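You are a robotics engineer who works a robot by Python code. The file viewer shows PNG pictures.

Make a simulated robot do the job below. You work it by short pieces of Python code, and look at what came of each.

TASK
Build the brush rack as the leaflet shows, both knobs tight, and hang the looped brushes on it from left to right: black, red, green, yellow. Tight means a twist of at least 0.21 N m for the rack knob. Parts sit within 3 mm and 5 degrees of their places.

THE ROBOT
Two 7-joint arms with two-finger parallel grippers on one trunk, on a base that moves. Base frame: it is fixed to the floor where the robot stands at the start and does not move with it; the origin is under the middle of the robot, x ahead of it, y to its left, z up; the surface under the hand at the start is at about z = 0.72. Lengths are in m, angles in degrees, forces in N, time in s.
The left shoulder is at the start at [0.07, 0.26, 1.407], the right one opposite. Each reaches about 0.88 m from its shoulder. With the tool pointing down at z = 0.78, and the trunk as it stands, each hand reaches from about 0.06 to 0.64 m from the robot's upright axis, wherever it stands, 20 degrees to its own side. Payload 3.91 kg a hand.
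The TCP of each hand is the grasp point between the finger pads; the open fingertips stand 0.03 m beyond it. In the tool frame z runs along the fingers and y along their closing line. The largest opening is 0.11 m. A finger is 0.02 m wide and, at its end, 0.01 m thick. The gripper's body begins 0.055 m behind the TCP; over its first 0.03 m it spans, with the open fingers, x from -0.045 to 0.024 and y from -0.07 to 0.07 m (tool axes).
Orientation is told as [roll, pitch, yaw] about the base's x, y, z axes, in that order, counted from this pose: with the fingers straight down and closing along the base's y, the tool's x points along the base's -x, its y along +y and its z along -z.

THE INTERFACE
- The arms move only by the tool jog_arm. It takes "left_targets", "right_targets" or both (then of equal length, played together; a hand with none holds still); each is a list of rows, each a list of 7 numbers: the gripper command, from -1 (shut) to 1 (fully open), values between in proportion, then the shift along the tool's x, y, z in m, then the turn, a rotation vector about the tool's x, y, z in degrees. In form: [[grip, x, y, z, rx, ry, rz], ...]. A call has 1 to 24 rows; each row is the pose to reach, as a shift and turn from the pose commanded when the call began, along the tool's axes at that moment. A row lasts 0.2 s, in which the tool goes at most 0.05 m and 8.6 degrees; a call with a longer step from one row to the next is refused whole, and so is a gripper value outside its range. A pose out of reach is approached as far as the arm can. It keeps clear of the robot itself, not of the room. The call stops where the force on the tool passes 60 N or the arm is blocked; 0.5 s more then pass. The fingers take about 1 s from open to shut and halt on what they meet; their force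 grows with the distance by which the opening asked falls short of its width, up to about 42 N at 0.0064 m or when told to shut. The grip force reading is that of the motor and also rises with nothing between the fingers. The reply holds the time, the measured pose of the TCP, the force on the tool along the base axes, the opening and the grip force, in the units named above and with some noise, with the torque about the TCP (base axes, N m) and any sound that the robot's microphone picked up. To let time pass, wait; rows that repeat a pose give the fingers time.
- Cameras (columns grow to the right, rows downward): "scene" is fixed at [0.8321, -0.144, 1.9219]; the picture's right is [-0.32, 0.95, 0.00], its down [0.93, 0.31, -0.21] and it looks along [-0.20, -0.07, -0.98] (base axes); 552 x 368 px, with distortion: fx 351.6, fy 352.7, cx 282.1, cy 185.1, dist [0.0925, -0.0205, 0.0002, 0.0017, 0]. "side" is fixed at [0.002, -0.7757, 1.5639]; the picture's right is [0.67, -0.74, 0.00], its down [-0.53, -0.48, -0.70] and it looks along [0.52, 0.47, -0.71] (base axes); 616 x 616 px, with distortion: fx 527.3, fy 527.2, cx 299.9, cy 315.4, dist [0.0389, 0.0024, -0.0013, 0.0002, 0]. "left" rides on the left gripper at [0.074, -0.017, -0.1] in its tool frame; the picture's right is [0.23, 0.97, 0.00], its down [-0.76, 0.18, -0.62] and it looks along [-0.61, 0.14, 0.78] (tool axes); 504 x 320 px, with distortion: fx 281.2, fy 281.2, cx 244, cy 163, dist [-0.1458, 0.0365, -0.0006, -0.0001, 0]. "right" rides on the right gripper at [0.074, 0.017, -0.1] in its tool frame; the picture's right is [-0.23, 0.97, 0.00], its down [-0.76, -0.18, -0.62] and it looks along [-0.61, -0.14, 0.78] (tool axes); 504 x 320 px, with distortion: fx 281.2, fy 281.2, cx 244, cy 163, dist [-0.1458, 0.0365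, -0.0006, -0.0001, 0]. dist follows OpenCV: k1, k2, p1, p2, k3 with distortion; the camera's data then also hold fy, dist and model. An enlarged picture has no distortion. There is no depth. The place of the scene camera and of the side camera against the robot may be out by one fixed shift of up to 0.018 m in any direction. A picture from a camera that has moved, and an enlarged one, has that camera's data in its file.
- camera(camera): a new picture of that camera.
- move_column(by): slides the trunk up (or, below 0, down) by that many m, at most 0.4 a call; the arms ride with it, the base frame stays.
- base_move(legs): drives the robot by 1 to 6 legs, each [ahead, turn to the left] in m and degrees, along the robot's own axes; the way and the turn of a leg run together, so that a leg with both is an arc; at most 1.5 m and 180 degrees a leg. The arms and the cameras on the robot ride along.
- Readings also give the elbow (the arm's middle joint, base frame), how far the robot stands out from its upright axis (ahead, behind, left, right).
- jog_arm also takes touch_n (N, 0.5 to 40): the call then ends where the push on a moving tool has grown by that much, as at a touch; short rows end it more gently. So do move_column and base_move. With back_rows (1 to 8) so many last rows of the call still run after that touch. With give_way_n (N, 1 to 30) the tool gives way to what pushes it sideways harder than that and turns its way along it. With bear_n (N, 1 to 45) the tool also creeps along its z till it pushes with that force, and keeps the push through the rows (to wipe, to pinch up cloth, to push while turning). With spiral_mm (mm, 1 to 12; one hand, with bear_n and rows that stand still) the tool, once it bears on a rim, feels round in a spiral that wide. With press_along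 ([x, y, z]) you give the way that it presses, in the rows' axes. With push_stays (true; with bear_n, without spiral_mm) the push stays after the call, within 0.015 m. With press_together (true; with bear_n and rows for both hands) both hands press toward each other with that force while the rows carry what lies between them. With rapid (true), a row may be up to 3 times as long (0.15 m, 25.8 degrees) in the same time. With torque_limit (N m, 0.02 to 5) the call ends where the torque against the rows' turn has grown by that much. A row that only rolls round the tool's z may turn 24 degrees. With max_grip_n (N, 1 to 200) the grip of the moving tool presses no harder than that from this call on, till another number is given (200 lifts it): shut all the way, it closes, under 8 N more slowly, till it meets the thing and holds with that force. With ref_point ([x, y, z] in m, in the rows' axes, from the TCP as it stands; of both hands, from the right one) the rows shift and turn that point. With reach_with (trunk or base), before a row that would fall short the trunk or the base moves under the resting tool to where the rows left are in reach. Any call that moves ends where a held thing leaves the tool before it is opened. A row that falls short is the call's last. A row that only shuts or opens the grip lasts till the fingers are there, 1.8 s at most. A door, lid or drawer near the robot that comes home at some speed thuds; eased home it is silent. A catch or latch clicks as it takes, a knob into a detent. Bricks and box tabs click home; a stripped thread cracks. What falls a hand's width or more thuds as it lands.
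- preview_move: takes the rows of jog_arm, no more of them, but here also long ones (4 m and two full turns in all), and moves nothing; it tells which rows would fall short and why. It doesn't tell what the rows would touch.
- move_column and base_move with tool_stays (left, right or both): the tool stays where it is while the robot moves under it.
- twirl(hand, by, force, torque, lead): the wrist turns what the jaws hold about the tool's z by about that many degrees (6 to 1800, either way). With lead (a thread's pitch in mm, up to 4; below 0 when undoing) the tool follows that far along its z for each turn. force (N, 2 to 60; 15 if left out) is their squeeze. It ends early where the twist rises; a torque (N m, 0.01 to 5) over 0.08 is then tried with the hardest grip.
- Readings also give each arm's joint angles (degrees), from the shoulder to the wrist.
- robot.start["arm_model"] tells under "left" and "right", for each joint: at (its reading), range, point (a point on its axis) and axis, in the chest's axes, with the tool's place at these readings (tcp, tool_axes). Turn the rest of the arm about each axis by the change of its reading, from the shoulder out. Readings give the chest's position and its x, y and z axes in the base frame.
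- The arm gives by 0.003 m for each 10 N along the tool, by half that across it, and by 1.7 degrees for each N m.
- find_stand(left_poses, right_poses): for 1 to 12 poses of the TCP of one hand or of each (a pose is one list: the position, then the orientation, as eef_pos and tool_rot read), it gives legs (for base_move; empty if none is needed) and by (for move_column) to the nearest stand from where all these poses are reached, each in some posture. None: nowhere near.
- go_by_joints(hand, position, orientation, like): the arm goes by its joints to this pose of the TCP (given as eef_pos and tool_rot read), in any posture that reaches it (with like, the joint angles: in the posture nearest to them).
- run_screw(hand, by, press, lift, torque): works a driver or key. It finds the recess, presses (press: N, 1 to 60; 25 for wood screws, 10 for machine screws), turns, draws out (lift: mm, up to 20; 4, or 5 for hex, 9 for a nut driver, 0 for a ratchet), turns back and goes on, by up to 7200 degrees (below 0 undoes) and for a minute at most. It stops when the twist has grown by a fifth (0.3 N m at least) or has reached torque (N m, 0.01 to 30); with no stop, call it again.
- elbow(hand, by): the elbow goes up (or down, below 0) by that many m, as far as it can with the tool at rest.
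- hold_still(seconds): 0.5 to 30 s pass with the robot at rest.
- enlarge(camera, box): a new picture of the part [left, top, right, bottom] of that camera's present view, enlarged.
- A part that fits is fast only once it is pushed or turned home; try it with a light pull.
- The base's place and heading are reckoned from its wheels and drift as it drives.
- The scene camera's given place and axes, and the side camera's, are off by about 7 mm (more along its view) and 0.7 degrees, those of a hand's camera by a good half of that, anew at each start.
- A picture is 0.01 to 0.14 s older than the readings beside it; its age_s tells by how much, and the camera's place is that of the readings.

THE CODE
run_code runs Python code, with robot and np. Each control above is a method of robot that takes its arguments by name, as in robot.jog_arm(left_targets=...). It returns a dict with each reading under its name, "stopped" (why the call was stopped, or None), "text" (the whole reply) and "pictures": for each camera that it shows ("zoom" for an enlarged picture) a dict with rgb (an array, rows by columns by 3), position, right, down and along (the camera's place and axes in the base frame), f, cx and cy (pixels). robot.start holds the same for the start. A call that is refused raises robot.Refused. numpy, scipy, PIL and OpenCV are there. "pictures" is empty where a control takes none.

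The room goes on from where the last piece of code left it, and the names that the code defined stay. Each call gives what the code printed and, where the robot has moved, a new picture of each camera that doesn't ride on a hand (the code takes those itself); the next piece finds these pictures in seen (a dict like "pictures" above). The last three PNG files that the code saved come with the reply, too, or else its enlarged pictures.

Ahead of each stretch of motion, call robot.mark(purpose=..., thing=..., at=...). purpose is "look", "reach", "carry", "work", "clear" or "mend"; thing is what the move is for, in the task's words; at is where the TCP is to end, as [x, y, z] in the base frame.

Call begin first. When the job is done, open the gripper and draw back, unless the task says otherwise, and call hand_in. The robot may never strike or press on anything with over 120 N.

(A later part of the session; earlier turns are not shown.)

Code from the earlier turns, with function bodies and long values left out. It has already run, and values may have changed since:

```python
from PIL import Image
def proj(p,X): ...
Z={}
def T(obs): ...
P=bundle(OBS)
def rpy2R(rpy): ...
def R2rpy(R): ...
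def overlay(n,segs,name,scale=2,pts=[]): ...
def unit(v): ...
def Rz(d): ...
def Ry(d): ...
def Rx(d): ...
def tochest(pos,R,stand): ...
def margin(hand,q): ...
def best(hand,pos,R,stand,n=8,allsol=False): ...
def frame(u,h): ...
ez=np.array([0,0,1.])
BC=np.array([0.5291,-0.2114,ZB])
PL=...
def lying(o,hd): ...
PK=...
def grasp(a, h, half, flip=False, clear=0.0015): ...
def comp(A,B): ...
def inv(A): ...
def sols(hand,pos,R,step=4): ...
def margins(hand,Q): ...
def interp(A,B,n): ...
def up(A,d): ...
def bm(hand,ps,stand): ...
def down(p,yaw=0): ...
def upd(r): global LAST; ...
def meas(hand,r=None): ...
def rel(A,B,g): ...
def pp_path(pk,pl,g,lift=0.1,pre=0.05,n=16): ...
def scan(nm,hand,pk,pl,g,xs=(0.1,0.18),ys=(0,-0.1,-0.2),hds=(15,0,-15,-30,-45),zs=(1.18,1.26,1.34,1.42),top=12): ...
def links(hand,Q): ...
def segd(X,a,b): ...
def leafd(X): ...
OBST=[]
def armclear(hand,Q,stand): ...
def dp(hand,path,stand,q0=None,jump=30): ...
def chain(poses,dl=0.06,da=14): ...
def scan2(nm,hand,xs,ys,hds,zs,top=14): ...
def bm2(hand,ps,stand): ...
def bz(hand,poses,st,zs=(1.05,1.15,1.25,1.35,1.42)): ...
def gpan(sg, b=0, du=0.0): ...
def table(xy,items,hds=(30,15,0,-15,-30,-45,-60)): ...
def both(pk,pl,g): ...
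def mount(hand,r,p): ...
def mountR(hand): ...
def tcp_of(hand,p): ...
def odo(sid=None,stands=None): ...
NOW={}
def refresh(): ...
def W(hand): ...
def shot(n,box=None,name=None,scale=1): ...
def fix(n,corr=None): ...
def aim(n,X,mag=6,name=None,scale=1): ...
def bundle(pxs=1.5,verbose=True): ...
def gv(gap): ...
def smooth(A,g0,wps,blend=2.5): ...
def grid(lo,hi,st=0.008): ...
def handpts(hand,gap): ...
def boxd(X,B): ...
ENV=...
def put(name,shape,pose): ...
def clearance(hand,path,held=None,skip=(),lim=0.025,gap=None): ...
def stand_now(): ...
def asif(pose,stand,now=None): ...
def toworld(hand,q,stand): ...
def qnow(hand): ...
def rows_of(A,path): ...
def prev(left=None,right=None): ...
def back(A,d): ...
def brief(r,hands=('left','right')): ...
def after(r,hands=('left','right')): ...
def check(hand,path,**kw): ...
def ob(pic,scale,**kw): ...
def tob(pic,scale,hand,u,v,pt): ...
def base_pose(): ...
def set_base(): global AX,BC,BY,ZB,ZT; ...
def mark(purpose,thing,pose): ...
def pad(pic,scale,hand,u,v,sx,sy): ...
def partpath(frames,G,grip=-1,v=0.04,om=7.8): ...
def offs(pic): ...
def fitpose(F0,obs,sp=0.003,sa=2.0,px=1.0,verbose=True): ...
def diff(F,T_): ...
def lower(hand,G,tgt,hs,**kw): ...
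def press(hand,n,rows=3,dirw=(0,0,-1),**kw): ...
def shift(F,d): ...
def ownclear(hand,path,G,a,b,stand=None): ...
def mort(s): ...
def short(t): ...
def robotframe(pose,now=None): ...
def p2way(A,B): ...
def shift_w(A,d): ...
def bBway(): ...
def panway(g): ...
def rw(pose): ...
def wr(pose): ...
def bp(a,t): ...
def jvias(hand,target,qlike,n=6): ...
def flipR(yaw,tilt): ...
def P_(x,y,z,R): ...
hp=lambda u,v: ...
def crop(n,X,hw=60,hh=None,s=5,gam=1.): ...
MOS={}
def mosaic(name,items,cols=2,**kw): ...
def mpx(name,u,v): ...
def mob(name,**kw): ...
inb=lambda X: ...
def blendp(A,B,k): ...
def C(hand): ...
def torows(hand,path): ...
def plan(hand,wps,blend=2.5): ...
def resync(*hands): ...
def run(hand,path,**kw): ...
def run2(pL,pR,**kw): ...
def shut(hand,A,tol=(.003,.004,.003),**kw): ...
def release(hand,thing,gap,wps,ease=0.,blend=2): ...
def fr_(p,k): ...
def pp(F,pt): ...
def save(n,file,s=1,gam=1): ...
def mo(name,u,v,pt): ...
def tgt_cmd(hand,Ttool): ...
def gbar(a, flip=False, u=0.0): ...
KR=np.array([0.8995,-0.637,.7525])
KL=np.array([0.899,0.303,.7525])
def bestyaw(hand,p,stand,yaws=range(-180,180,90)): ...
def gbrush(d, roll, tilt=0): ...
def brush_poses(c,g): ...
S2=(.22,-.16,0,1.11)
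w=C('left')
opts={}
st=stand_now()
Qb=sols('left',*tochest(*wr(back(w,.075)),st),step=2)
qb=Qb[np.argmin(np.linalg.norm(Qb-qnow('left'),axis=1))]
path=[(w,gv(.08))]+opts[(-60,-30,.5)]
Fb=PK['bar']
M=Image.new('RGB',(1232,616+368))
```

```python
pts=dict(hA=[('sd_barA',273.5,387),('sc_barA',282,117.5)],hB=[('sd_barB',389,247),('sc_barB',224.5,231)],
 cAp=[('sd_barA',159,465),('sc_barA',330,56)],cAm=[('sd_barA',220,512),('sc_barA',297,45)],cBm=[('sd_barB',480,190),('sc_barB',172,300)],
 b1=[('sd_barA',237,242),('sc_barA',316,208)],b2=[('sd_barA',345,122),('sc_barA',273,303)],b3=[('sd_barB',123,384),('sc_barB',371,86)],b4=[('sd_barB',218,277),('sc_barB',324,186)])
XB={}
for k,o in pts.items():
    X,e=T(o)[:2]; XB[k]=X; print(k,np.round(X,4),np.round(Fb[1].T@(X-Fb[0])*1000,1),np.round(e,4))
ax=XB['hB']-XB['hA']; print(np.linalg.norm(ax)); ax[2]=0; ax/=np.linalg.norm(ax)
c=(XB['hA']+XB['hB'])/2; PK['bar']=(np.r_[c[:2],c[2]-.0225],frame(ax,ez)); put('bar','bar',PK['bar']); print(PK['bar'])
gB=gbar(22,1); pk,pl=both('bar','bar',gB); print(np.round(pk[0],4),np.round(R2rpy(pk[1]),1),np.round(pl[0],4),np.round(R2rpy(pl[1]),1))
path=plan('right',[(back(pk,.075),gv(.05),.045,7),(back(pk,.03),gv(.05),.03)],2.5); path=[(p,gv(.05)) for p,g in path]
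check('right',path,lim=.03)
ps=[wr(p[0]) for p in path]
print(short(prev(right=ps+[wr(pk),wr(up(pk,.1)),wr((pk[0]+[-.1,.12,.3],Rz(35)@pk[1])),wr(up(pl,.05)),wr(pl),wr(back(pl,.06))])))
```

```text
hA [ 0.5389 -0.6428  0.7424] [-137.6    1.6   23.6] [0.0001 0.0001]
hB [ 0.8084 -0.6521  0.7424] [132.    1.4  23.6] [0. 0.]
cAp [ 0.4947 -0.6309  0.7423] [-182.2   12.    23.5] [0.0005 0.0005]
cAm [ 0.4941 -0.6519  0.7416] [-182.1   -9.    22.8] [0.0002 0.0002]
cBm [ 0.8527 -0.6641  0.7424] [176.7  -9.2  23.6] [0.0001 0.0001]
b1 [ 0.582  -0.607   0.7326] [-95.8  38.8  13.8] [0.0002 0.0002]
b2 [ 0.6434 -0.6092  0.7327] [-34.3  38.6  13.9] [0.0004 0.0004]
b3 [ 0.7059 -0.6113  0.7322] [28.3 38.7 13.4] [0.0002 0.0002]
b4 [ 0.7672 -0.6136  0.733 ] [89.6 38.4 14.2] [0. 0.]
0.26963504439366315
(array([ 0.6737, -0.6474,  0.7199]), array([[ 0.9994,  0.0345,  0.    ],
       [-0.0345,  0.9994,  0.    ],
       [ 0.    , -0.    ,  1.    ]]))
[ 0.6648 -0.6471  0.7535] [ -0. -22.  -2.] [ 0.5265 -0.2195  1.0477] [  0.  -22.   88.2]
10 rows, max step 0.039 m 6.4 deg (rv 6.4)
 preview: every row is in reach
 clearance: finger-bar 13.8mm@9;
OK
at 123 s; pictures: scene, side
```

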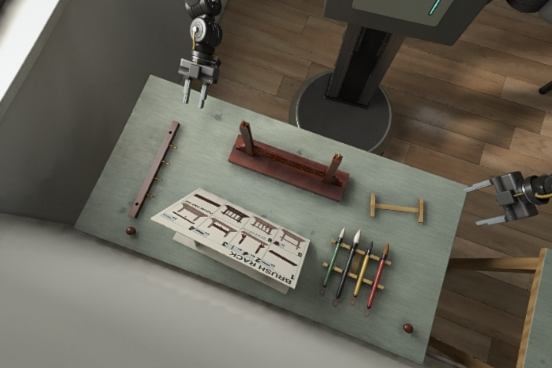

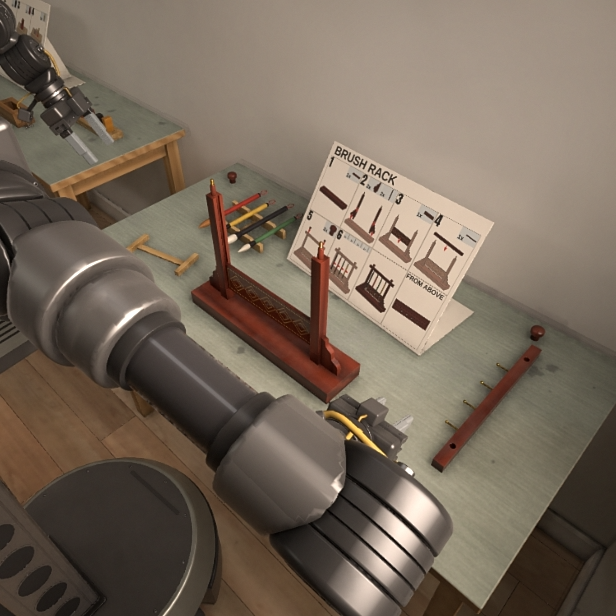

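```python
gB=back(gB,.0015); pk,pl=both('bar','bar',gB)
path=plan('right',[(back(pk,.075),gv(.05),.045,7),(back(pk,.025),gv(.05),.03),(back(pk,.001),gv(.05),.012)],2.5); path=[(p,gv(.05)) for p,g in path]
assert check('right',path,lim=.02)
mark('reach','top bar',pk); r=run('right',path)
shot('r_bar0',None,'a.png',2)
diff(comp(W('right'),inv(gB)),PK['bar'])
segs=[(pp(PK['bar'],(-.18,s,.0225)),pp(PK['bar'],(.18,s,.0225)),'lime') for s in (-.0107,.0107)]
overlay('r_bar0',[(pp(PK['bar'],(u,s,.0225)),pp(PK['bar'],(u+.02,s,.0225)),'lime') for s in (-.0107,.0107) for u in np.arange(-.08,.1,.02)],'a.png',2,pts=[(XB[k],'cyan') for k in ('b2','b3','b4')])
```

```text
12 rows, max step 0.040 m 6.7 deg (rv 6.7)
 preview: every row is in reach
 clearance: finger-bar -3.4mm@11; finger-table 4.5mm@11;
t=125.9 stopped=None
 right pos [0.6637, -0.6478, 0.7569] rot [-0.0, -22.1, -2.0] F [-1.0, 0.4, -0.6] T [0.04, 0.04, 0.01] gap 0.0503 gf 0.1 q [46.9, 47.5, -45.0, 36.7, -51.0, -14.6, 61.9] 
 stand [0.0402, -0.0682, 3.4] 1.2458 {"right joints allow a turn about the tool's z of": [340.0, -300.0]}
 off target mm [-0.2 -0.7  1.1]
part vs place: mm [-0.45 -0.7   2.05] deg [-0.02 -0.09 -0.02]
at 126 s; pictures: scene, side, a.png
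```

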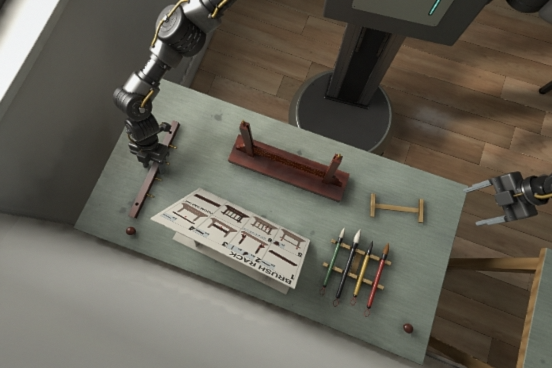

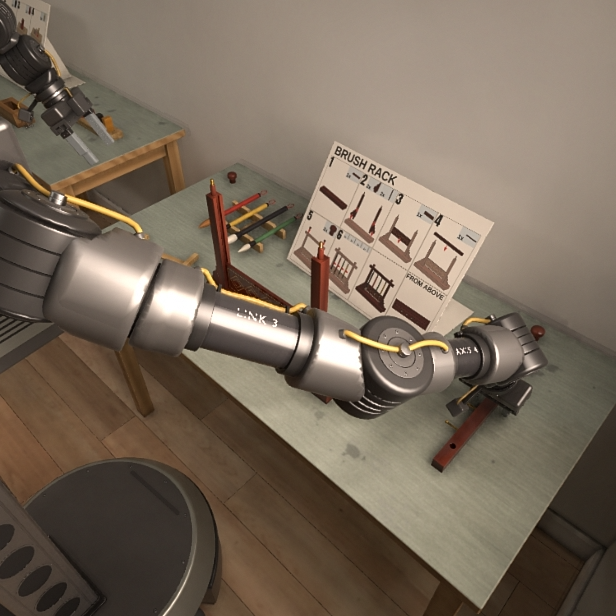

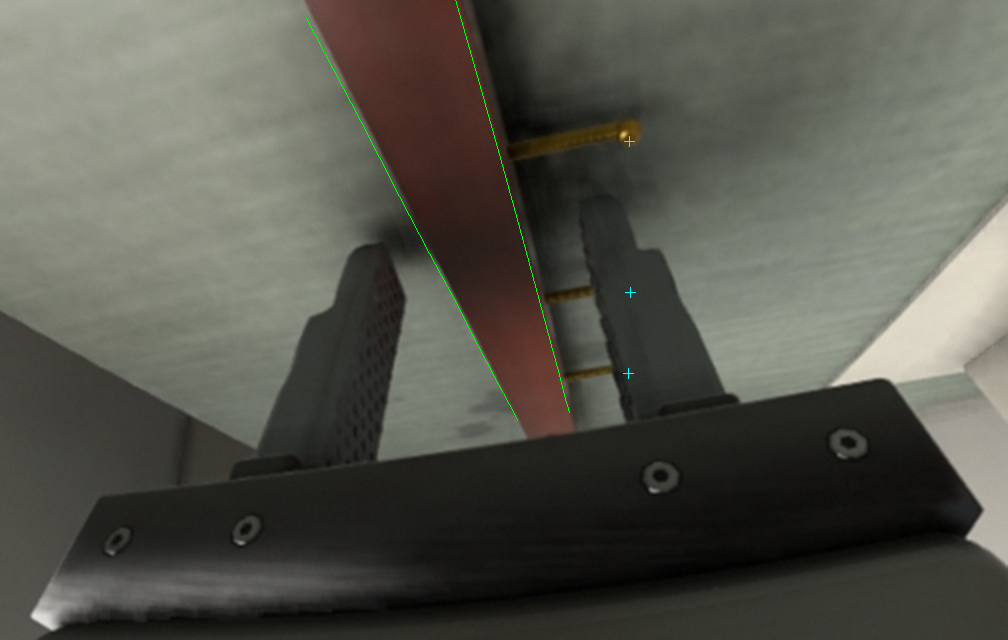

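```python
e=comp(inv(W('right')),pk)[0]; tg=shift(C('right'),e)
r=run('right',[(tg,-1),(tg,-1),(tg,-1)])
GB=comp(inv(PK['bar']),W('right')); print(GB[0],gB[0])
# bar is centred between the pads
GB=(np.array([GB[0][0],0,GB[0][2]]),gB[1])
aim('sd_bar1',pp(PK['bar'],(-.15,0,.012)),6,'a.png'); shot('r_bar1',None,'b.png',2)
PL['bar']=(np.r_[(P['tR_stud']+P['tL_stud'])[:2]/2,1.0143],PL['bar'][1])
F0=comp(C('right'),inv(GB)); T2=up(PL['bar'],.043)
def barpath(v1,y1,v2,y2):
    Fs=[(up(F0,.03),.02,7),((np.array(v1),Rz(y1)@F0[1]),.045,7),((np.array(v2),Rz(y2)@F0[1]),.045,7),(up(T2,.025),.04,7),(T2,.015,7)]
    return plan('right',[(comp(f,GB),-1,a,b) for f,a,b in Fs],2.5)
path=barpath([.62,-.62,.92],10,[.53,-.47,1.075],50)
check('right',path,held=('bar',GB),skip=('bar',),gap=.022,lim=.06)
```

```text
t=126.8 stopped=None
 right pos [0.6652, -0.6485, 0.7545] rot [-0.1, -22.1, -1.9] F [0.7, -0.6, -0.4] T [0.0, 0.0, -0.01] gap 0.0212 gf 41.6 q [47.2, 46.9, -45.3, 35.4, -50.7, -14.2, 61.3] 
 stand [0.0402, -0.0682, 3.4] 1.2458 {'left_mean force': [-0.23, 0.15, 0.11], 'right_mean force': [0.38, 0.19, -0.04], "right joints allow a turn about the tool's z of": [340.0, -300.0]}
 off target mm [ 0.9 -1.9  0.4]
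[-0.0085 -0.0014  0.0346] [-0.0095  0.      0.035 ]
22 rows, max step 0.045 m 6.9 deg (rv 6.9)
 preview: every row is in reach
 clearance: finger-table 6.8mm@0; held-table 3.6mm@0; held-knR 31.2mm@0; held-leaflet 52.3mm@7; held-p1 10.0mm@21; finger-p1 35.0mm@15; held-p2 9.6mm@21;
at 127 s; pictures: scene, side, a.png, b.png
```

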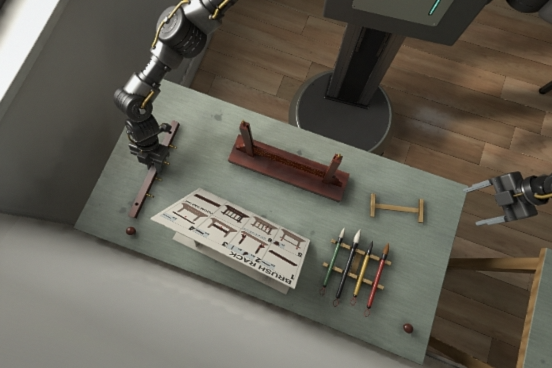

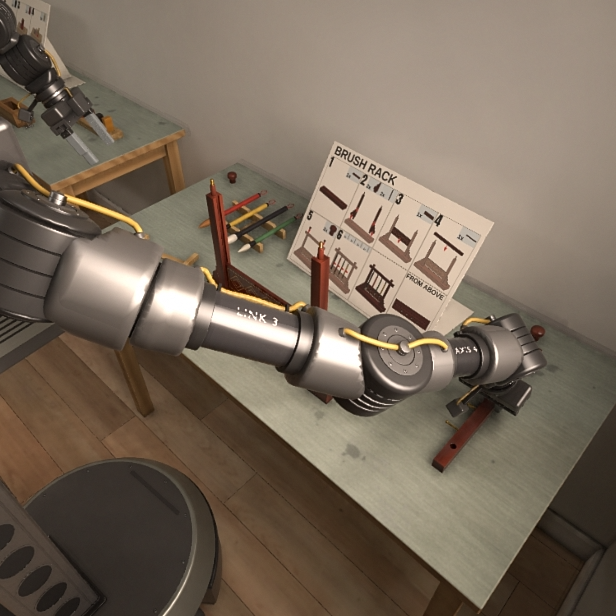

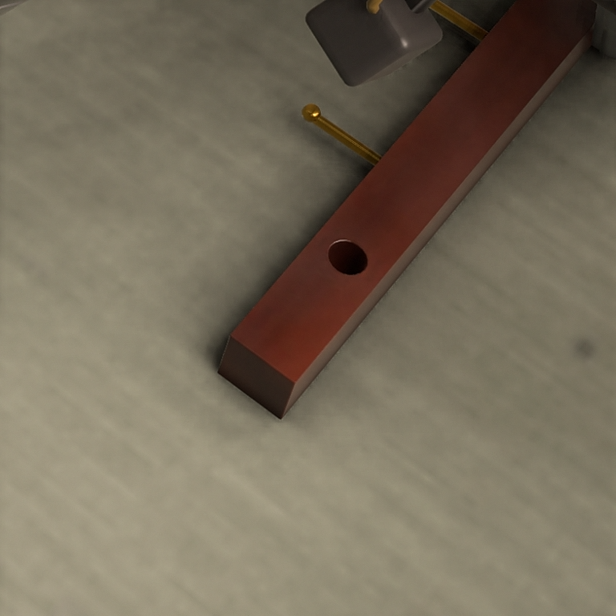

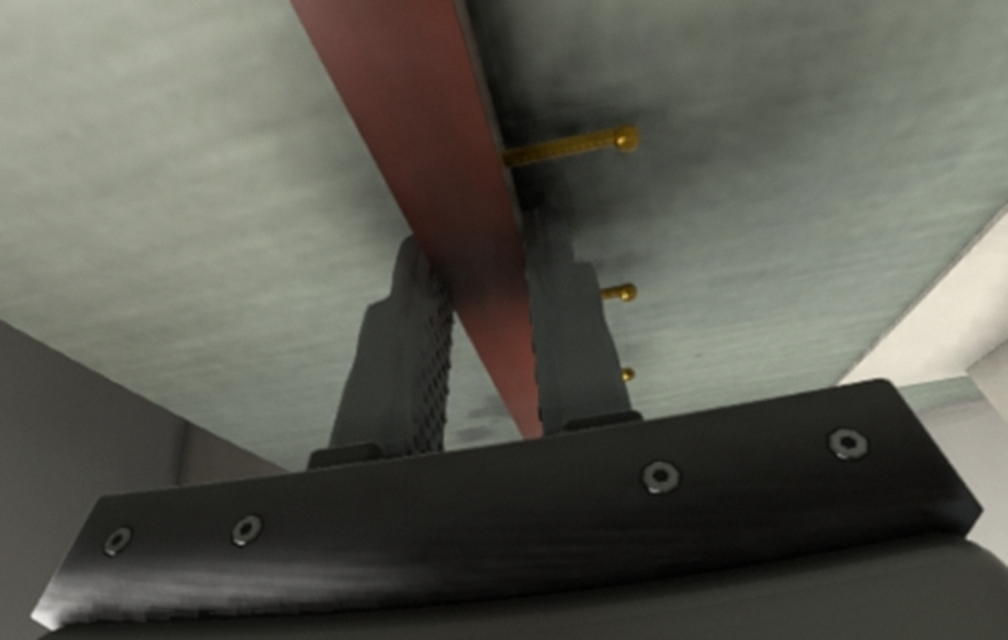

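```python
print(clearance('right',path[:-3],held=('bar',GB),skip=('bar',),gap=.022,lim=.04))
mark('carry','top bar',comp(PL['bar'],GB)); r=run('right',path)
Fb=comp(W('right'),inv(GB)); diff(Fb,PL['bar'])
for s,u in (('R',-.14),('L',.14)):
    for c in ('sd','sc'): aim(c+'_b'+s,pp(Fb,(u,0,-.005)),6)
def sheet(file,rows):
    M=Image.new('RGB',(616*max(map(len,rows)),sum(Z[r_[0]]['rgb'].shape[0] for r_ in rows))); y=0
    for r_ in rows:
        for i,n in enumerate(r_): M.paste(Image.fromarray(Z[n]['rgb']),(616*i,y))
        y+=Z[r_[0]]['rgb'].shape[0]
    M.save(file)
sheet('a.png',[['sd_bR','sd_bL'],['sc_bR','sc_bL']])
```

```text
finger-table 6.8mm@0; held-table 3.6mm@0; held-knR 31.2mm@0; held-p1 30.4mm@14; finger-p1 35.0mm@15; held-p2 30.2mm@18;
t=131.6 stopped=None
 right pos [0.5257, -0.219, 1.0914] rot [0.2, -21.8, 87.8] F [1.0, -0.1, -1.5] T [-0.03, -0.01, -0.01] gap 0.0212 gf 42.2 q [109.5, 41.7, -98.4, 118.4, -64.6, 17.3, 87.4] 
 stand [0.0402, -0.0682, 3.4] 1.2437 {"right joints allow a turn about the tool's z of": [80.0, -260.0]}
 off target mm [-0.7  0.3 -0.5]
part vs place: mm [ 0.17  0.76 42.45] deg [ 0.17  0.2  -0.31]
at 132 s; pictures: scene, side, a.png
```

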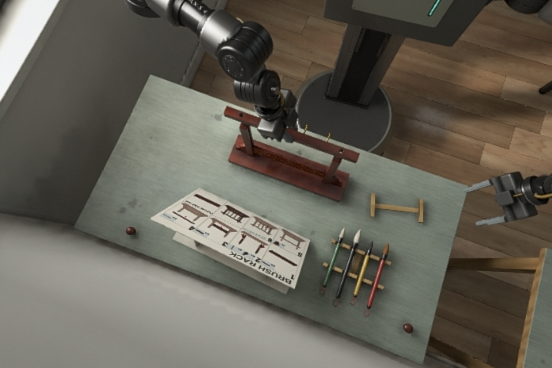

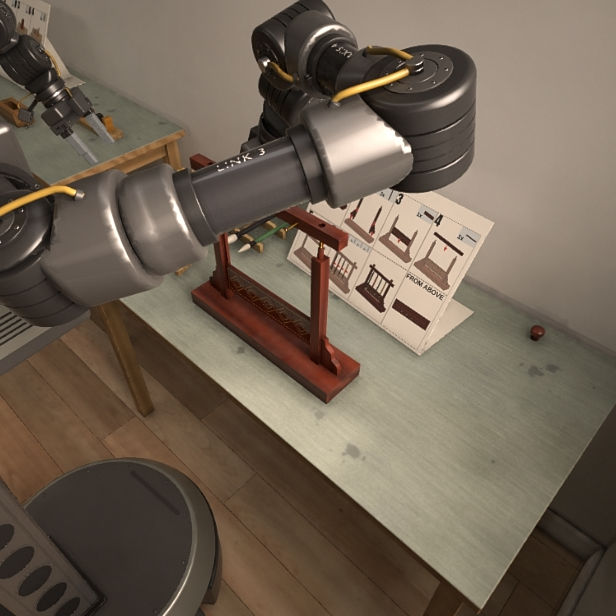

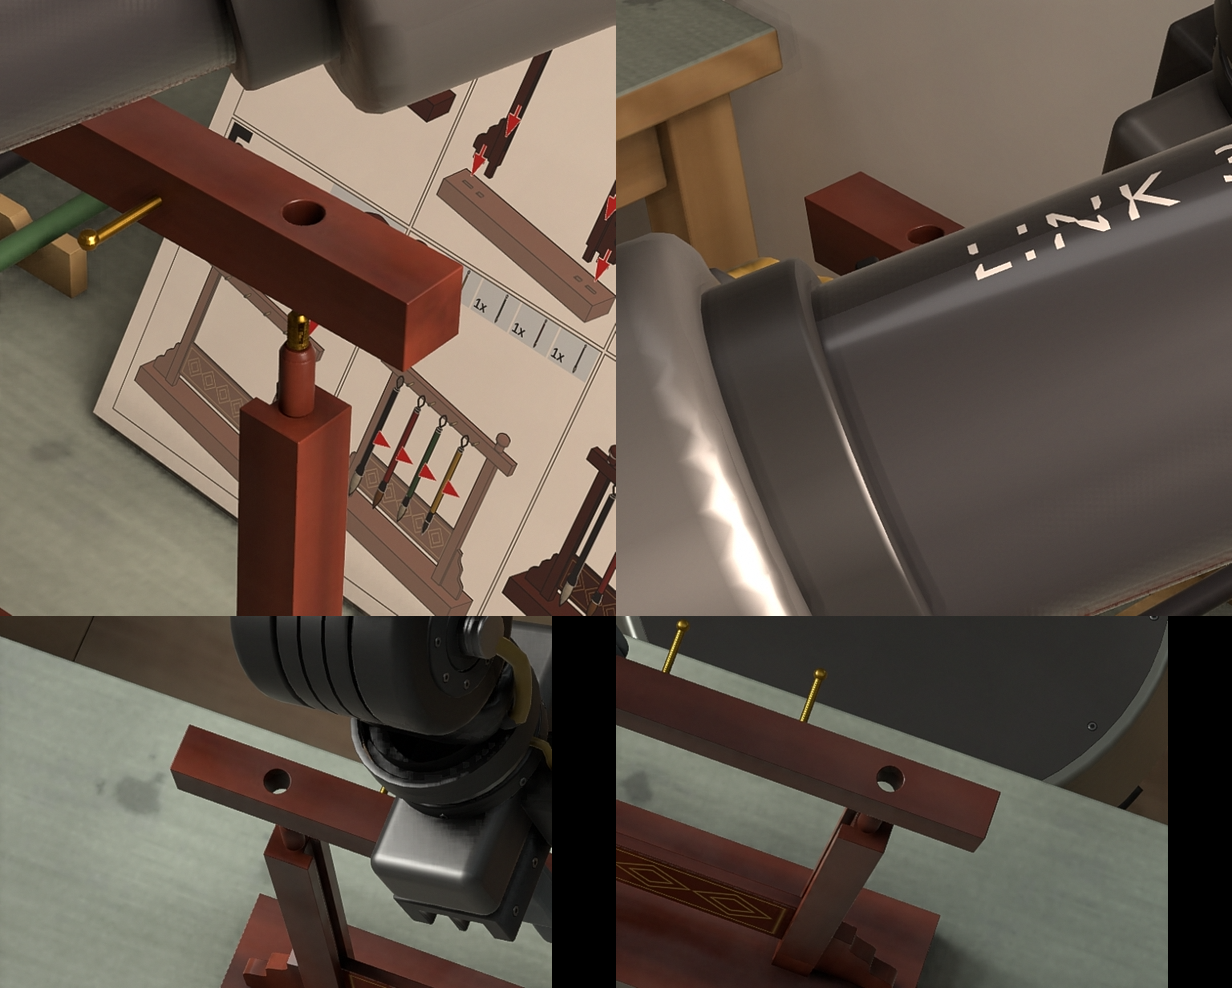

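```python
ob('sd_bR',1,tR_IN=(240,408),tR_OF=(351,404)); ob('sc_bR',1,tR_OF=(265,236)); ob('sc_bL',1,tL_IF=(224,207))
Lb,tb,hb,uh=.1794,.0106,.0222,.1348
obs=[('sd_bR',1,304,212,(-uh,0,hb)),('sd_bR',1,406,305,(-Lb,tb,hb)),('sd_bR',1,462,265,(-Lb,-tb,hb)),('sd_bR',1,404,371,(-Lb,tb,0)),('sd_bR',1,458,332,(-Lb,-tb,0)),
('sd_bL',1,310,234,(uh,0,hb)),('sd_bL',1,189,197,(Lb,tb,hb)),('sd_bL',1,244,172,(Lb,-tb,hb)),
('sc_bR',1,277,165,(-uh,0,hb)),('sc_bR',1,189,110,(-Lb,tb,hb)),('sc_bR',1,170,153,(-Lb,-tb,hb)),
('sc_bL',1,274.5,162,(uh,0,hb)),('sc_bL',1,384,177,(Lb,tb,hb)),('sc_bL',1,369,221,(Lb,-tb,hb))]
F=fitpose(Fb,obs); diff(F,PL['bar']); GB2=comp(inv(F),W('right')); print(GB2[0],GB[0])
for k in ('tR_stud','tL_stud'): print(k,np.round(PL['bar'][1].T@(P[k]-PL['bar'][0])*1000,1))
diff(comp(C('right'),inv(GB2)),PL['bar'])
```

```text
offsets {'sd_bL': [0.0, 0.0], 'sc_bL': [2.6, -13.4], 'sc_bR': [1.3, -1.6], 'sd_bR': [0.8, -1.3]} moved [ 3.02 -0.55 -1.26] [-0.42 -1.5  -0.22] res [[-0.5, -0.4], [0.6, -2.0], [-0.2, -0.8], [0.2, 1.0], [0.4, 1.2], [4.8, 1.0], [6.2, 0.7], [5.9, -0.9], [2.3, 1.8], [2.9, -0.2], [2.4, -0.2], [1.4, -4.7], [1.4, -5.3], [0.6, -3.6]]
part vs place: mm [-0.29 -2.27 41.19] deg [-1.34  0.57 -0.53]
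[-0.0083  0.0021  0.0359] [-0.0085  0.      0.0346]
tR_stud [-134.7    0.2   33.2]
tL_stud [134.7  -0.2  32.7]
part vs place: mm [-0.39 -2.81 41.58] deg [-1.46  0.43 -0.31]
at 132 s; pictures: none, as the robot has not moved
```

```python
mosaic('a.png',[('sc_bR',pp(PL['bar'],(-.135,0,.03))),('sc_bL',pp(PL['bar'],(.135,0,.03)))],hw=70,hh=80,s=5,gam=.6)
mosaic('b.png',[('sd_bR',pp(PL['bar'],(-.135,0,.012)))],cols=1,hw=75,hh=85,s=5,gam=.7)
for n,ks in (('sc_bR',('tR_OF','tR_IN')),('sc_bL',('tL_IF','tL_ON','tL_IN')),('sd_bR',('tR_IN','tR_OF','tR_stud'))):
    for k in ks: print(n,k,np.round(proj(fix(n),P[k])[0],1))
print([m for m in MOS['a.png'][3]],MOS['b.png'][3])
```

```text
sc_bR tR_OF [263.7 237.6]
sc_bR tR_IN [324.9 211. ]
sc_bL tL_IF [221.4 220.4]
sc_bL tL_ON [282.8 193.7]
sc_bL tL_IN [236.8 176.7]
sd_bR tR_IN [239.2 408. ]
sd_bR tR_OF [350.1 406.7]
sd_bR tR_stud [297.5 311.2]
[('sc_bR', 217, 119, 5), ('sc_bL', 194, 107, 5)] [('sd_bR', 222, 289, 5)]
at 132 s; pictures: a.png, b.png
```

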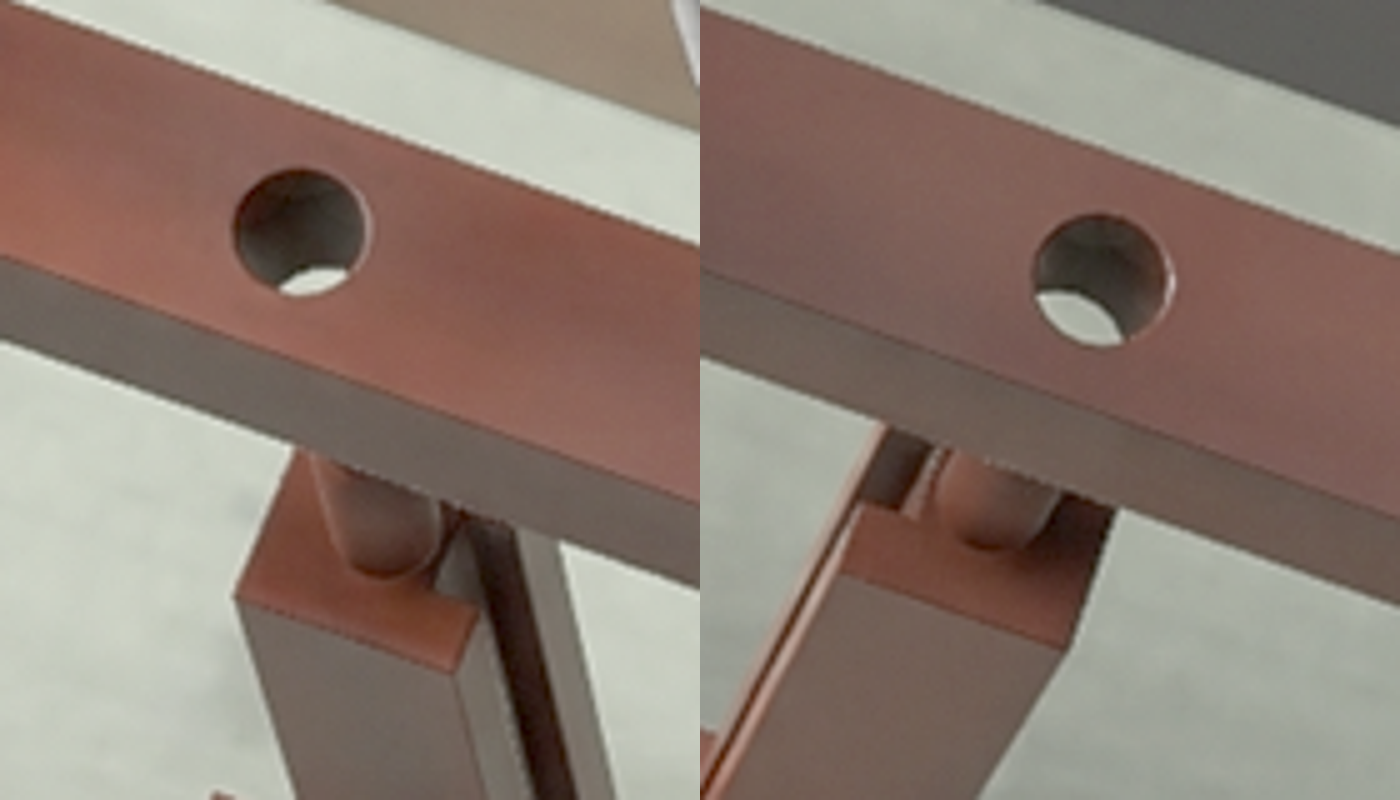

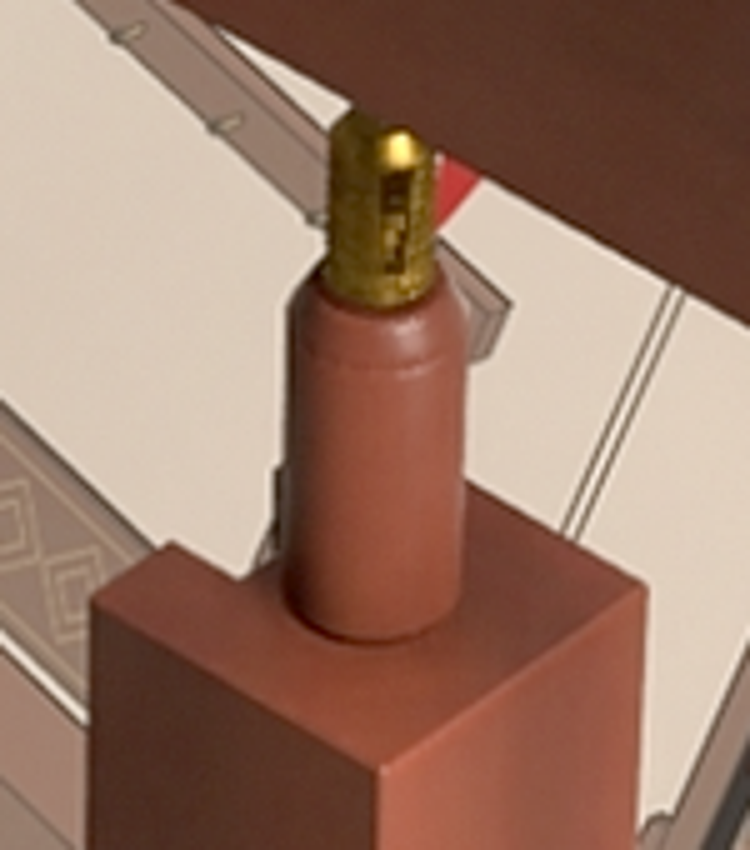

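```python
mob('a.png',tR_OF=[(235,596)],tL_IF=[(837,570)]); mob('b.png',tR_IN=[(89,597)],tR_OF=[(649,589)])
obs=[o for o in obs if not(o[0].startswith('sc') and abs(o[4][0])==uh)]+[mo('a.png',303,233,(-uh,0,hb)),mo('a.png',1103,280,(uh,0,hb))]
F=fitpose(Fb,obs); diff(F,PL['bar']); GB2=comp(inv(F),W('right')); print(GB2[0],GB[0])
diff(comp(C('right'),inv(GB2)),PL['bar'])
```

```text
offsets {'sd_bL': [0.0, 0.0], 'sc_bL': [-0.4, 0.2], 'sc_bR': [-0.1, 0.2], 'sd_bR': [0.7, -0.1]} moved [ 1.24 -1.05 -0.03] [-0.31 -1.43  0.16] res [[-0.9, 0.1], [1.2, -1.6], [0.1, -0.5], [0.7, 1.5], [0.5, 1.5], [-1.2, 0.5], [-0.7, 0.3], [-1.2, -1.5], [0.2, -0.9], [-0.0, -0.8], [-0.1, 0.4], [-0.6, 2.2], [-0.1, 0.3], [-0.1, 1.1]]
part vs place: mm [-0.84 -0.51 42.42] deg [-1.27  0.46 -0.16]
[-0.0076  0.0004  0.0346] [-0.0085  0.      0.0346]
part vs place: mm [-0.95 -1.05 42.81] deg [-1.39  0.32  0.06]
at 132 s; pictures: none, as the robot has not moved
```

```python
for k in ('b1','b2','b3','b4','hA','hB'): print(k,np.round(PK['bar'][1].T@(XB[k]-PK['bar'][0])*1000,1))
hb=.0215
obs=[o[:4]+((o[4][0],o[4][1],hb if o[4][2]>0 else 0),) for o in obs]
obs2=obs+[('sd_bR',1,88,240,(-.0927,.0372,.0117)),('sc_bL',1,204,59,(.0927,.0372,.0117)),('sc_bL',1,66,9,(.031,.0372,.0117))]
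F=fitpose(Fb,obs2,sa=1.); diff(F,PL['bar']); GB2=comp(inv(F),W('right')); print(GB2[0],GB[0])
diff(comp(C('right'),inv(GB2)),PL['bar'])
```

```text
b1 [-93.   37.2  12.7]
b2 [-31.6  37.1  12.8]
b3 [31.  37.3 12.3]
b4 [92.3 37.  13.1]
hA [-134.8   -0.    22.5]
hB [134.8   0.   22.5]
offsets {'sd_bL': [0.0, 0.0], 'sc_bL': [-0.4, 0.2], 'sc_bR': [-0.1, 0.2], 'sd_bR': [0.7, -0.1]} moved [ 0.9  -1.12  0.65] [-0.26 -0.57  0.16] res [[-0.6, 0.4], [1.6, -1.7], [0.4, 0.4], [0.2, -0.1], [0.1, 0.8], [-1.1, 0.5], [-0.7, -0.2], [-1.0, -1.0], [-0.1, -1.0], [-0.1, -0.6], [-0.2, 0.1], [-0.9, 2.1], [-0.3, 0.3], [-0.3, 1.0], [-0.5, 0.5], [-0.4, -0.5], [0.8, 0.9]]
part vs place: mm [-0.92 -0.17 43.09] deg [-0.4   0.44 -0.15]
[-0.0075  0.0006  0.0339] [-0.0085  0.      0.0346]
part vs place: mm [-1.04 -0.71 43.48] deg [-0.52  0.29  0.06]
at 132 s; pictures: none, as the robot has not moved
```

```python
GB=(GB2[0],blendp(GB,GB2,.6)[1])
path=[(comp(up(PL['bar'],h),GB),-1) for h in (.038,.030,.022,.014,.007,.002,-.002,-.004)]
assert check('right',path,gap=.022,skip=('bar',),lim=.03)
mark('work','top bar',comp(PL['bar'],GB)); r=run('right',path,touch_n=4)
Fb=comp(W('right'),inv(GB)); diff(Fb,PL['bar'])
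for s,u in (('R',-.14),('L',.14)):
    for c in ('sd','sc'): aim(c+'_b2'+s,pp(Fb,(u,0,.01)),6)
sheet('a.png',[['sd_b2R','sd_b2L'],['sc_b2R','sc_b2L']])
```

```text
8 rows, max step 0.008 m 0.4 deg (rv 0.4)
 preview: every row is in reach
 clearance: clear
t=134.3 stopped=stopped in row 8 (right hand): the force on the tool changed by as much as was asked; the commanded pose now lies on the row's line, as far along as the tool got
 right pos [0.5254, -0.2171, 1.0481] rot [0.2, -22.3, 87.9] F [0.6, -1.0, -1.2] T [0.0, -0.03, 0.02] gap 0.0212 gf 42.2 q [104.0, 42.0, -99.5, 118.8, -62.4, 11.7, 85.4] 
 stand [0.0402, -0.0682, 3.4] 1.2436 {"right joints allow a turn about the tool's z of": [80.0, -260.0], 'stopped in row 8 (right hand)': "the force on the tool changed by as much as was asked; the commanded pose now lies on the row's line, as far along as the tool got"}
 off target mm [-0.5  1.2  3.8]
part vs place: mm [ 1.26  0.38 -0.17] deg [-0.2  -0.12 -0.15]
at 134 s; pictures: scene, side, a.png
```

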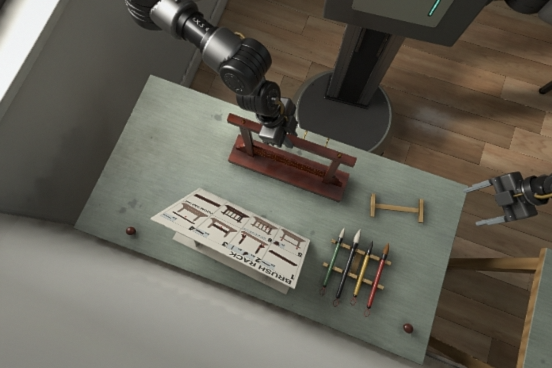

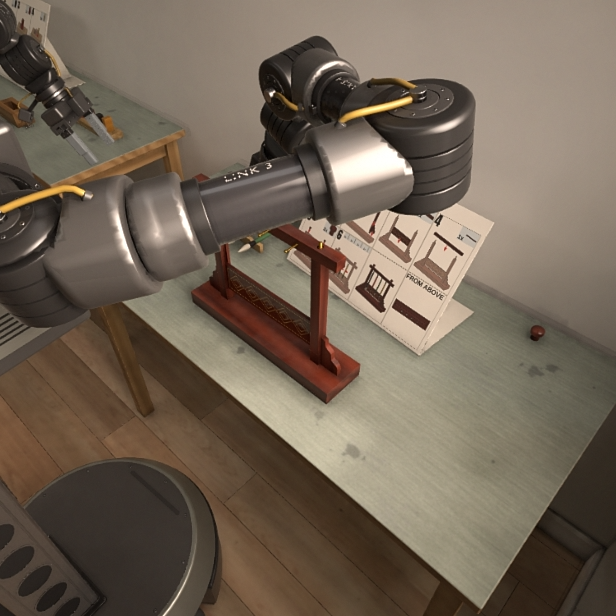

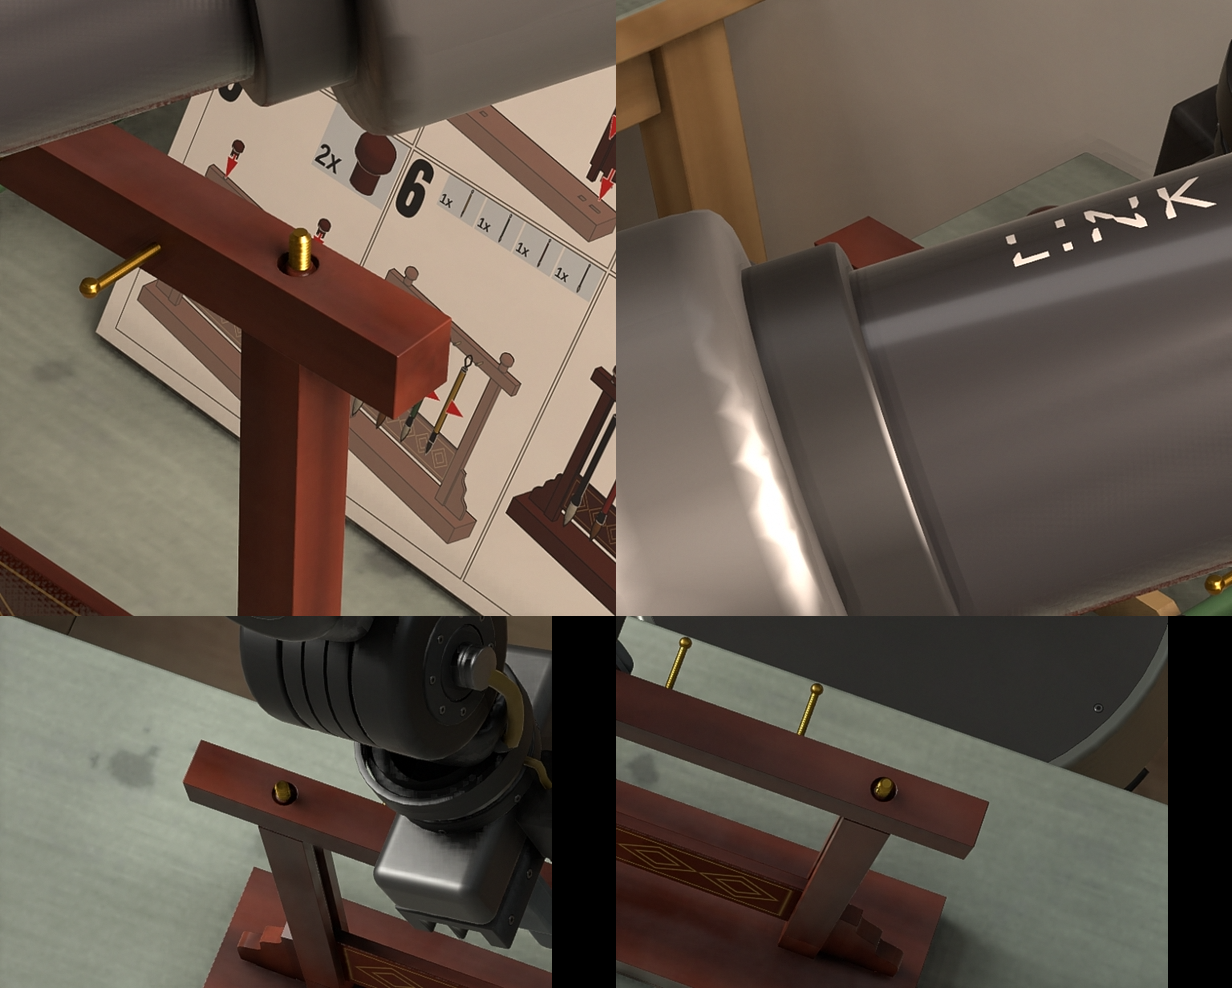

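```python
put('bar','bar',PL['bar'])
OBST[:]=[(np.r_[P[k][:2],.753],np.r_[P[k][:2],1.06],.016) for k in ('tR_stud','tL_stud')]+[(pp(PL['bar'],(-.18,.01,.011)),pp(PL['bar'],(.18,.01,.011)),.025)]
st=stand_now()
def fwd(st,d,turn=0,z=None):
    h=np.radians(st[2]+turn/2); k=np.sinc(np.radians(turn)/2/np.pi); return (st[0]+d*k*np.cos(h),st[1]+d*k*np.sin(h),st[2]+turn,z or st[3])
for d,tn,z in ((.27,0,1.243),(.27,0,1.2),(.29,0,1.243),(.27,6,1.243),(.27,6,1.2),(.25,6,1.18)):
    S=fwd(st,d,tn,z); Q=sols('right',*tochest(*down(KR,45),S),step=12); m=margins('right',Q); c=armclear('right',Q,S)
    print(np.round(S,3),[(np.round(q[:6]).astype(int).tolist(),int(mm),int(cc*1000)) for q,mm,cc in zip(Q,m,c) if q[2]<20 and mm>2][-7:])
# chest model on the scene picture
shot('sc_ch'); shot('sd_ch'); A=(np.array([st[0],st[1],st[3]]),Rz(st[2])); A=rw(A)
lo,hi=np.array([-.08,-.15,-.15]),np.array([.14,.15,.11]); cs=[np.array([x,y,z]) for x in (lo[0],hi[0]) for y in (lo[1],hi[1]) for z in (lo[2],hi[2])]
segs=[(pp(A,a),pp(A,b),'lime') for i,a in enumerate(cs) for b in cs[i+1:] if (a!=b).sum()==1]
overlay('sc_ch',segs,'a.png',2); overlay('sd_ch',[s for s in segs],'b.png',1)
```

```text
[ 0.31  -0.052  3.4    1.243] [([47, 35, 14, 20, -38, -71], 18, 39), ([71, 36, -143, 25, -35, 43], 4, 28)]
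[ 0.31  -0.052  3.4    1.2  ] [([46, 35, 19, 29, -53, -80], 26, 4), ([73, 38, -122, 20, -59, 33], 18, 27), ([78, 41, -132, 32, -49, 34], 15, 37), ([82, 41, -145, 39, -38, 37], 2, 43)]
[ 0.33  -0.051  3.4    1.243] [([43, 36, 15, 26, -51, -71], 23, 37), ([68, 38, -118, 20, -55, 30], 17, 33), ([72, 41, -128, 31, -46, 31], 18, 42), ([76, 42, -141, 38, -35, 34], 5, 47)]
[ 0.308 -0.038  9.4    1.243] [([67, 46, -130, 24, -43, 38], 17, 26), ([72, 48, -141, 33, -32, 39], 5, 35)]
[ 0.308 -0.038  9.4    1.2  ] [([47, 47, 8, 19, -65, -64], 16, 18), ([69, 47, -105, 17, -65, 24], 14, 31), ([73, 51, -116, 30, -58, 26], 26, 40), ([78, 52, -131, 39, -48, 31], 16, 43)]
[ 0.289 -0.04   9.4    1.18 ] [([74, 46, -124, 21, -58, 36], 19, 19), ([79, 49, -135, 33, -48, 37], 12, 30)]
at 134 s; pictures: a.png, b.png
```

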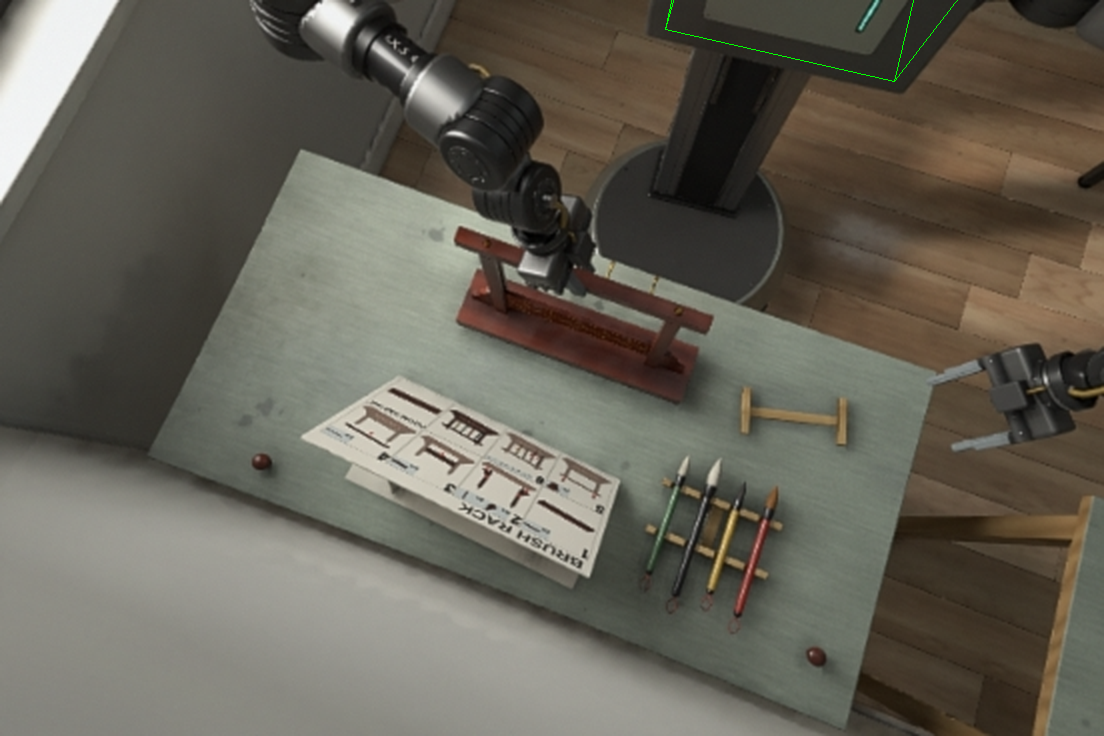

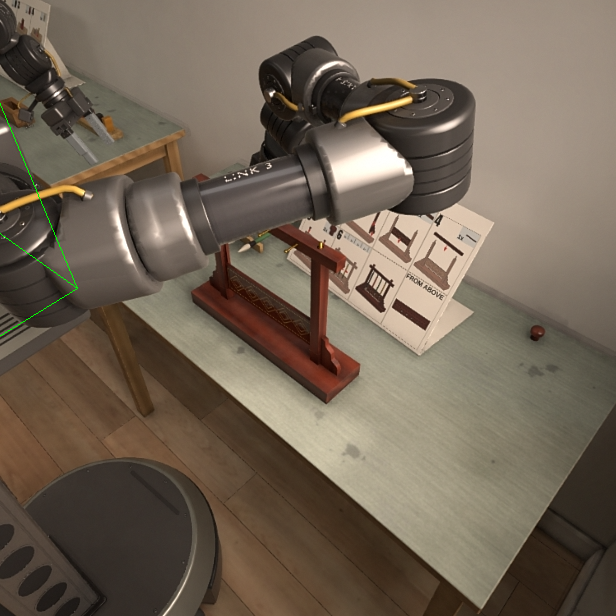

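```python
print(ENV['wall'],ENV['leaflet'])
S=fwd(st,.275,6,1.243); S_b=fwd(st,.275,6,1.2)
w=C('right'); optR={}
for yaw in (45,20):
    wait=rw(asif(down(KR+[-.04,0,.21],yaw),S)); wait=(wait[0],wait[1]@Ry(-0))
    wps=[(back(w,.025),gv(.055),.02),(back(w,.065),gv(.055),.035),((w[0]+[0,-.25,.075],rpy2R([0,-15,70])),gv(.055),.048,8),(wait,gv(.055),.048,8)]
    path=[(w,gv(.055))]+smooth(w,gv(.055),wps,2.5); optR[yaw]=path; ps=[wr(p[0]) for p in path]
    print(yaw,np.round(wait[0],3),len(path),clearance('right',path[2:],lim=.04))
    for S_ in (S,S_b): print('   ',short(prev(right=ps+[asif(up(down(KR,yaw),.06),S_),asif(down(KR,yaw),S_)],left=[NOW['left']]*len(ps)+[asif(up(down(KL,-30),.06),S_),asif(down(KL,-30),S_)])))
print(np.round(pp(comp((np.r_[S[:2],0],Rz(S[2])),inv((np.r_[st[:2],0],Rz(st[2])))),NOW['left'][0]),3))
```

```text
[((array([ 1. , -0.2,  1. ]), array([[ 0.9996,  0.0297,  0.    ],
       [-0.0297,  0.9996, -0.    ],
       [-0.    ,  0.    ,  1.    ]])), [0, -2, -1], [0.1, 2, 1])] [((array([ 0.6925, -0.481 ,  0.722 ]), array([[ 0.1102,  0.4911,  0.8641],
       [ 0.9939, -0.0544, -0.0958],
       [ 0.    ,  0.8694, -0.4941]])), [-0.002, 0, -0.003], [0.42, np.float64(0.3015813014500264), 0.003])]
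45 [ 0.517 -0.723  0.963] 17 finger-bar 2.3mm@0;
    OK
    OK
20 [ 0.517 -0.723  0.963] 18 finger-bar 2.3mm@0;
    OK
    OK
[0.751 0.4   0.983]
at 134 s; pictures: scene, side
```

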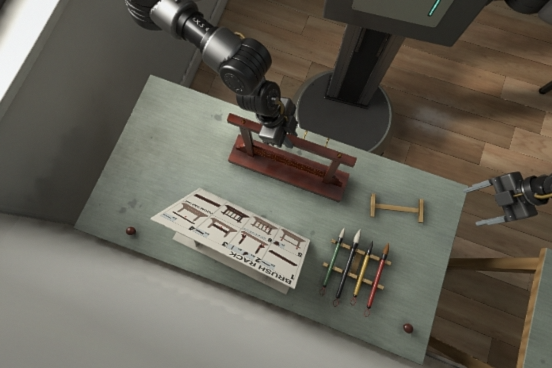

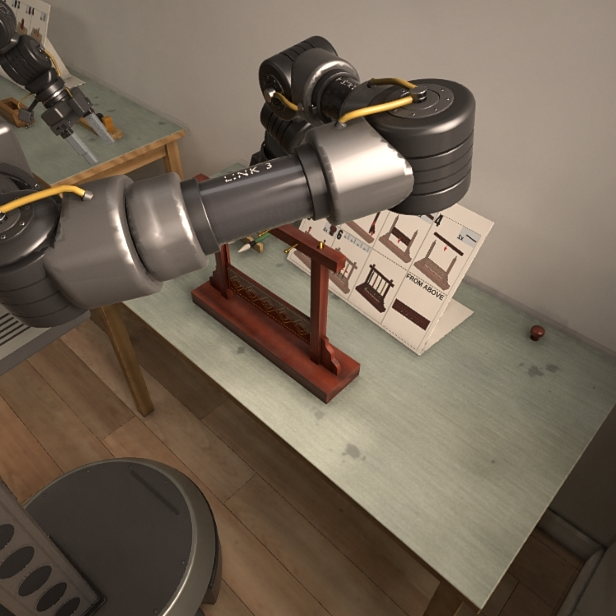

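```python
path=optR[20]; mark('clear','top bar',path[-1][0]); r=run('right',path)
print(r['right_elbow'],r['left_elbow'])
for s,u in (('R',-.12),('L',.12)):
    for c in ('sd','sc'): aim(c+'_b3'+s,pp(PL['bar'],(u,0,.01)),6)
sheet('a.png',[['sd_b3R','sd_b3L'],['sc_b3R','sc_b3L']])
```

```text
t=138.9 stopped=None
 right pos [0.5193, -0.7262, 0.9644] rot [-0.1, 0.2, 13.6] F [-1.3, -0.7, 0.2] T [0.0, -0.03, -0.01] gap 0.0553 gf 0.1 q [112.3, 68.6, -132.4, 66.7, -73.2, 15.5, 76.6] 
 stand [0.0402, -0.0682, 3.4] 1.2437 {"right joints allow a turn about the tool's z of": [100.0, -250.0]}
 off target mm [ 2.2 -3.2  1.3]
[0.301, -0.6569, 1.2872] [0.2459, 0.5475, 1.2453]
at 139 s; pictures: scene, side, a.png
```

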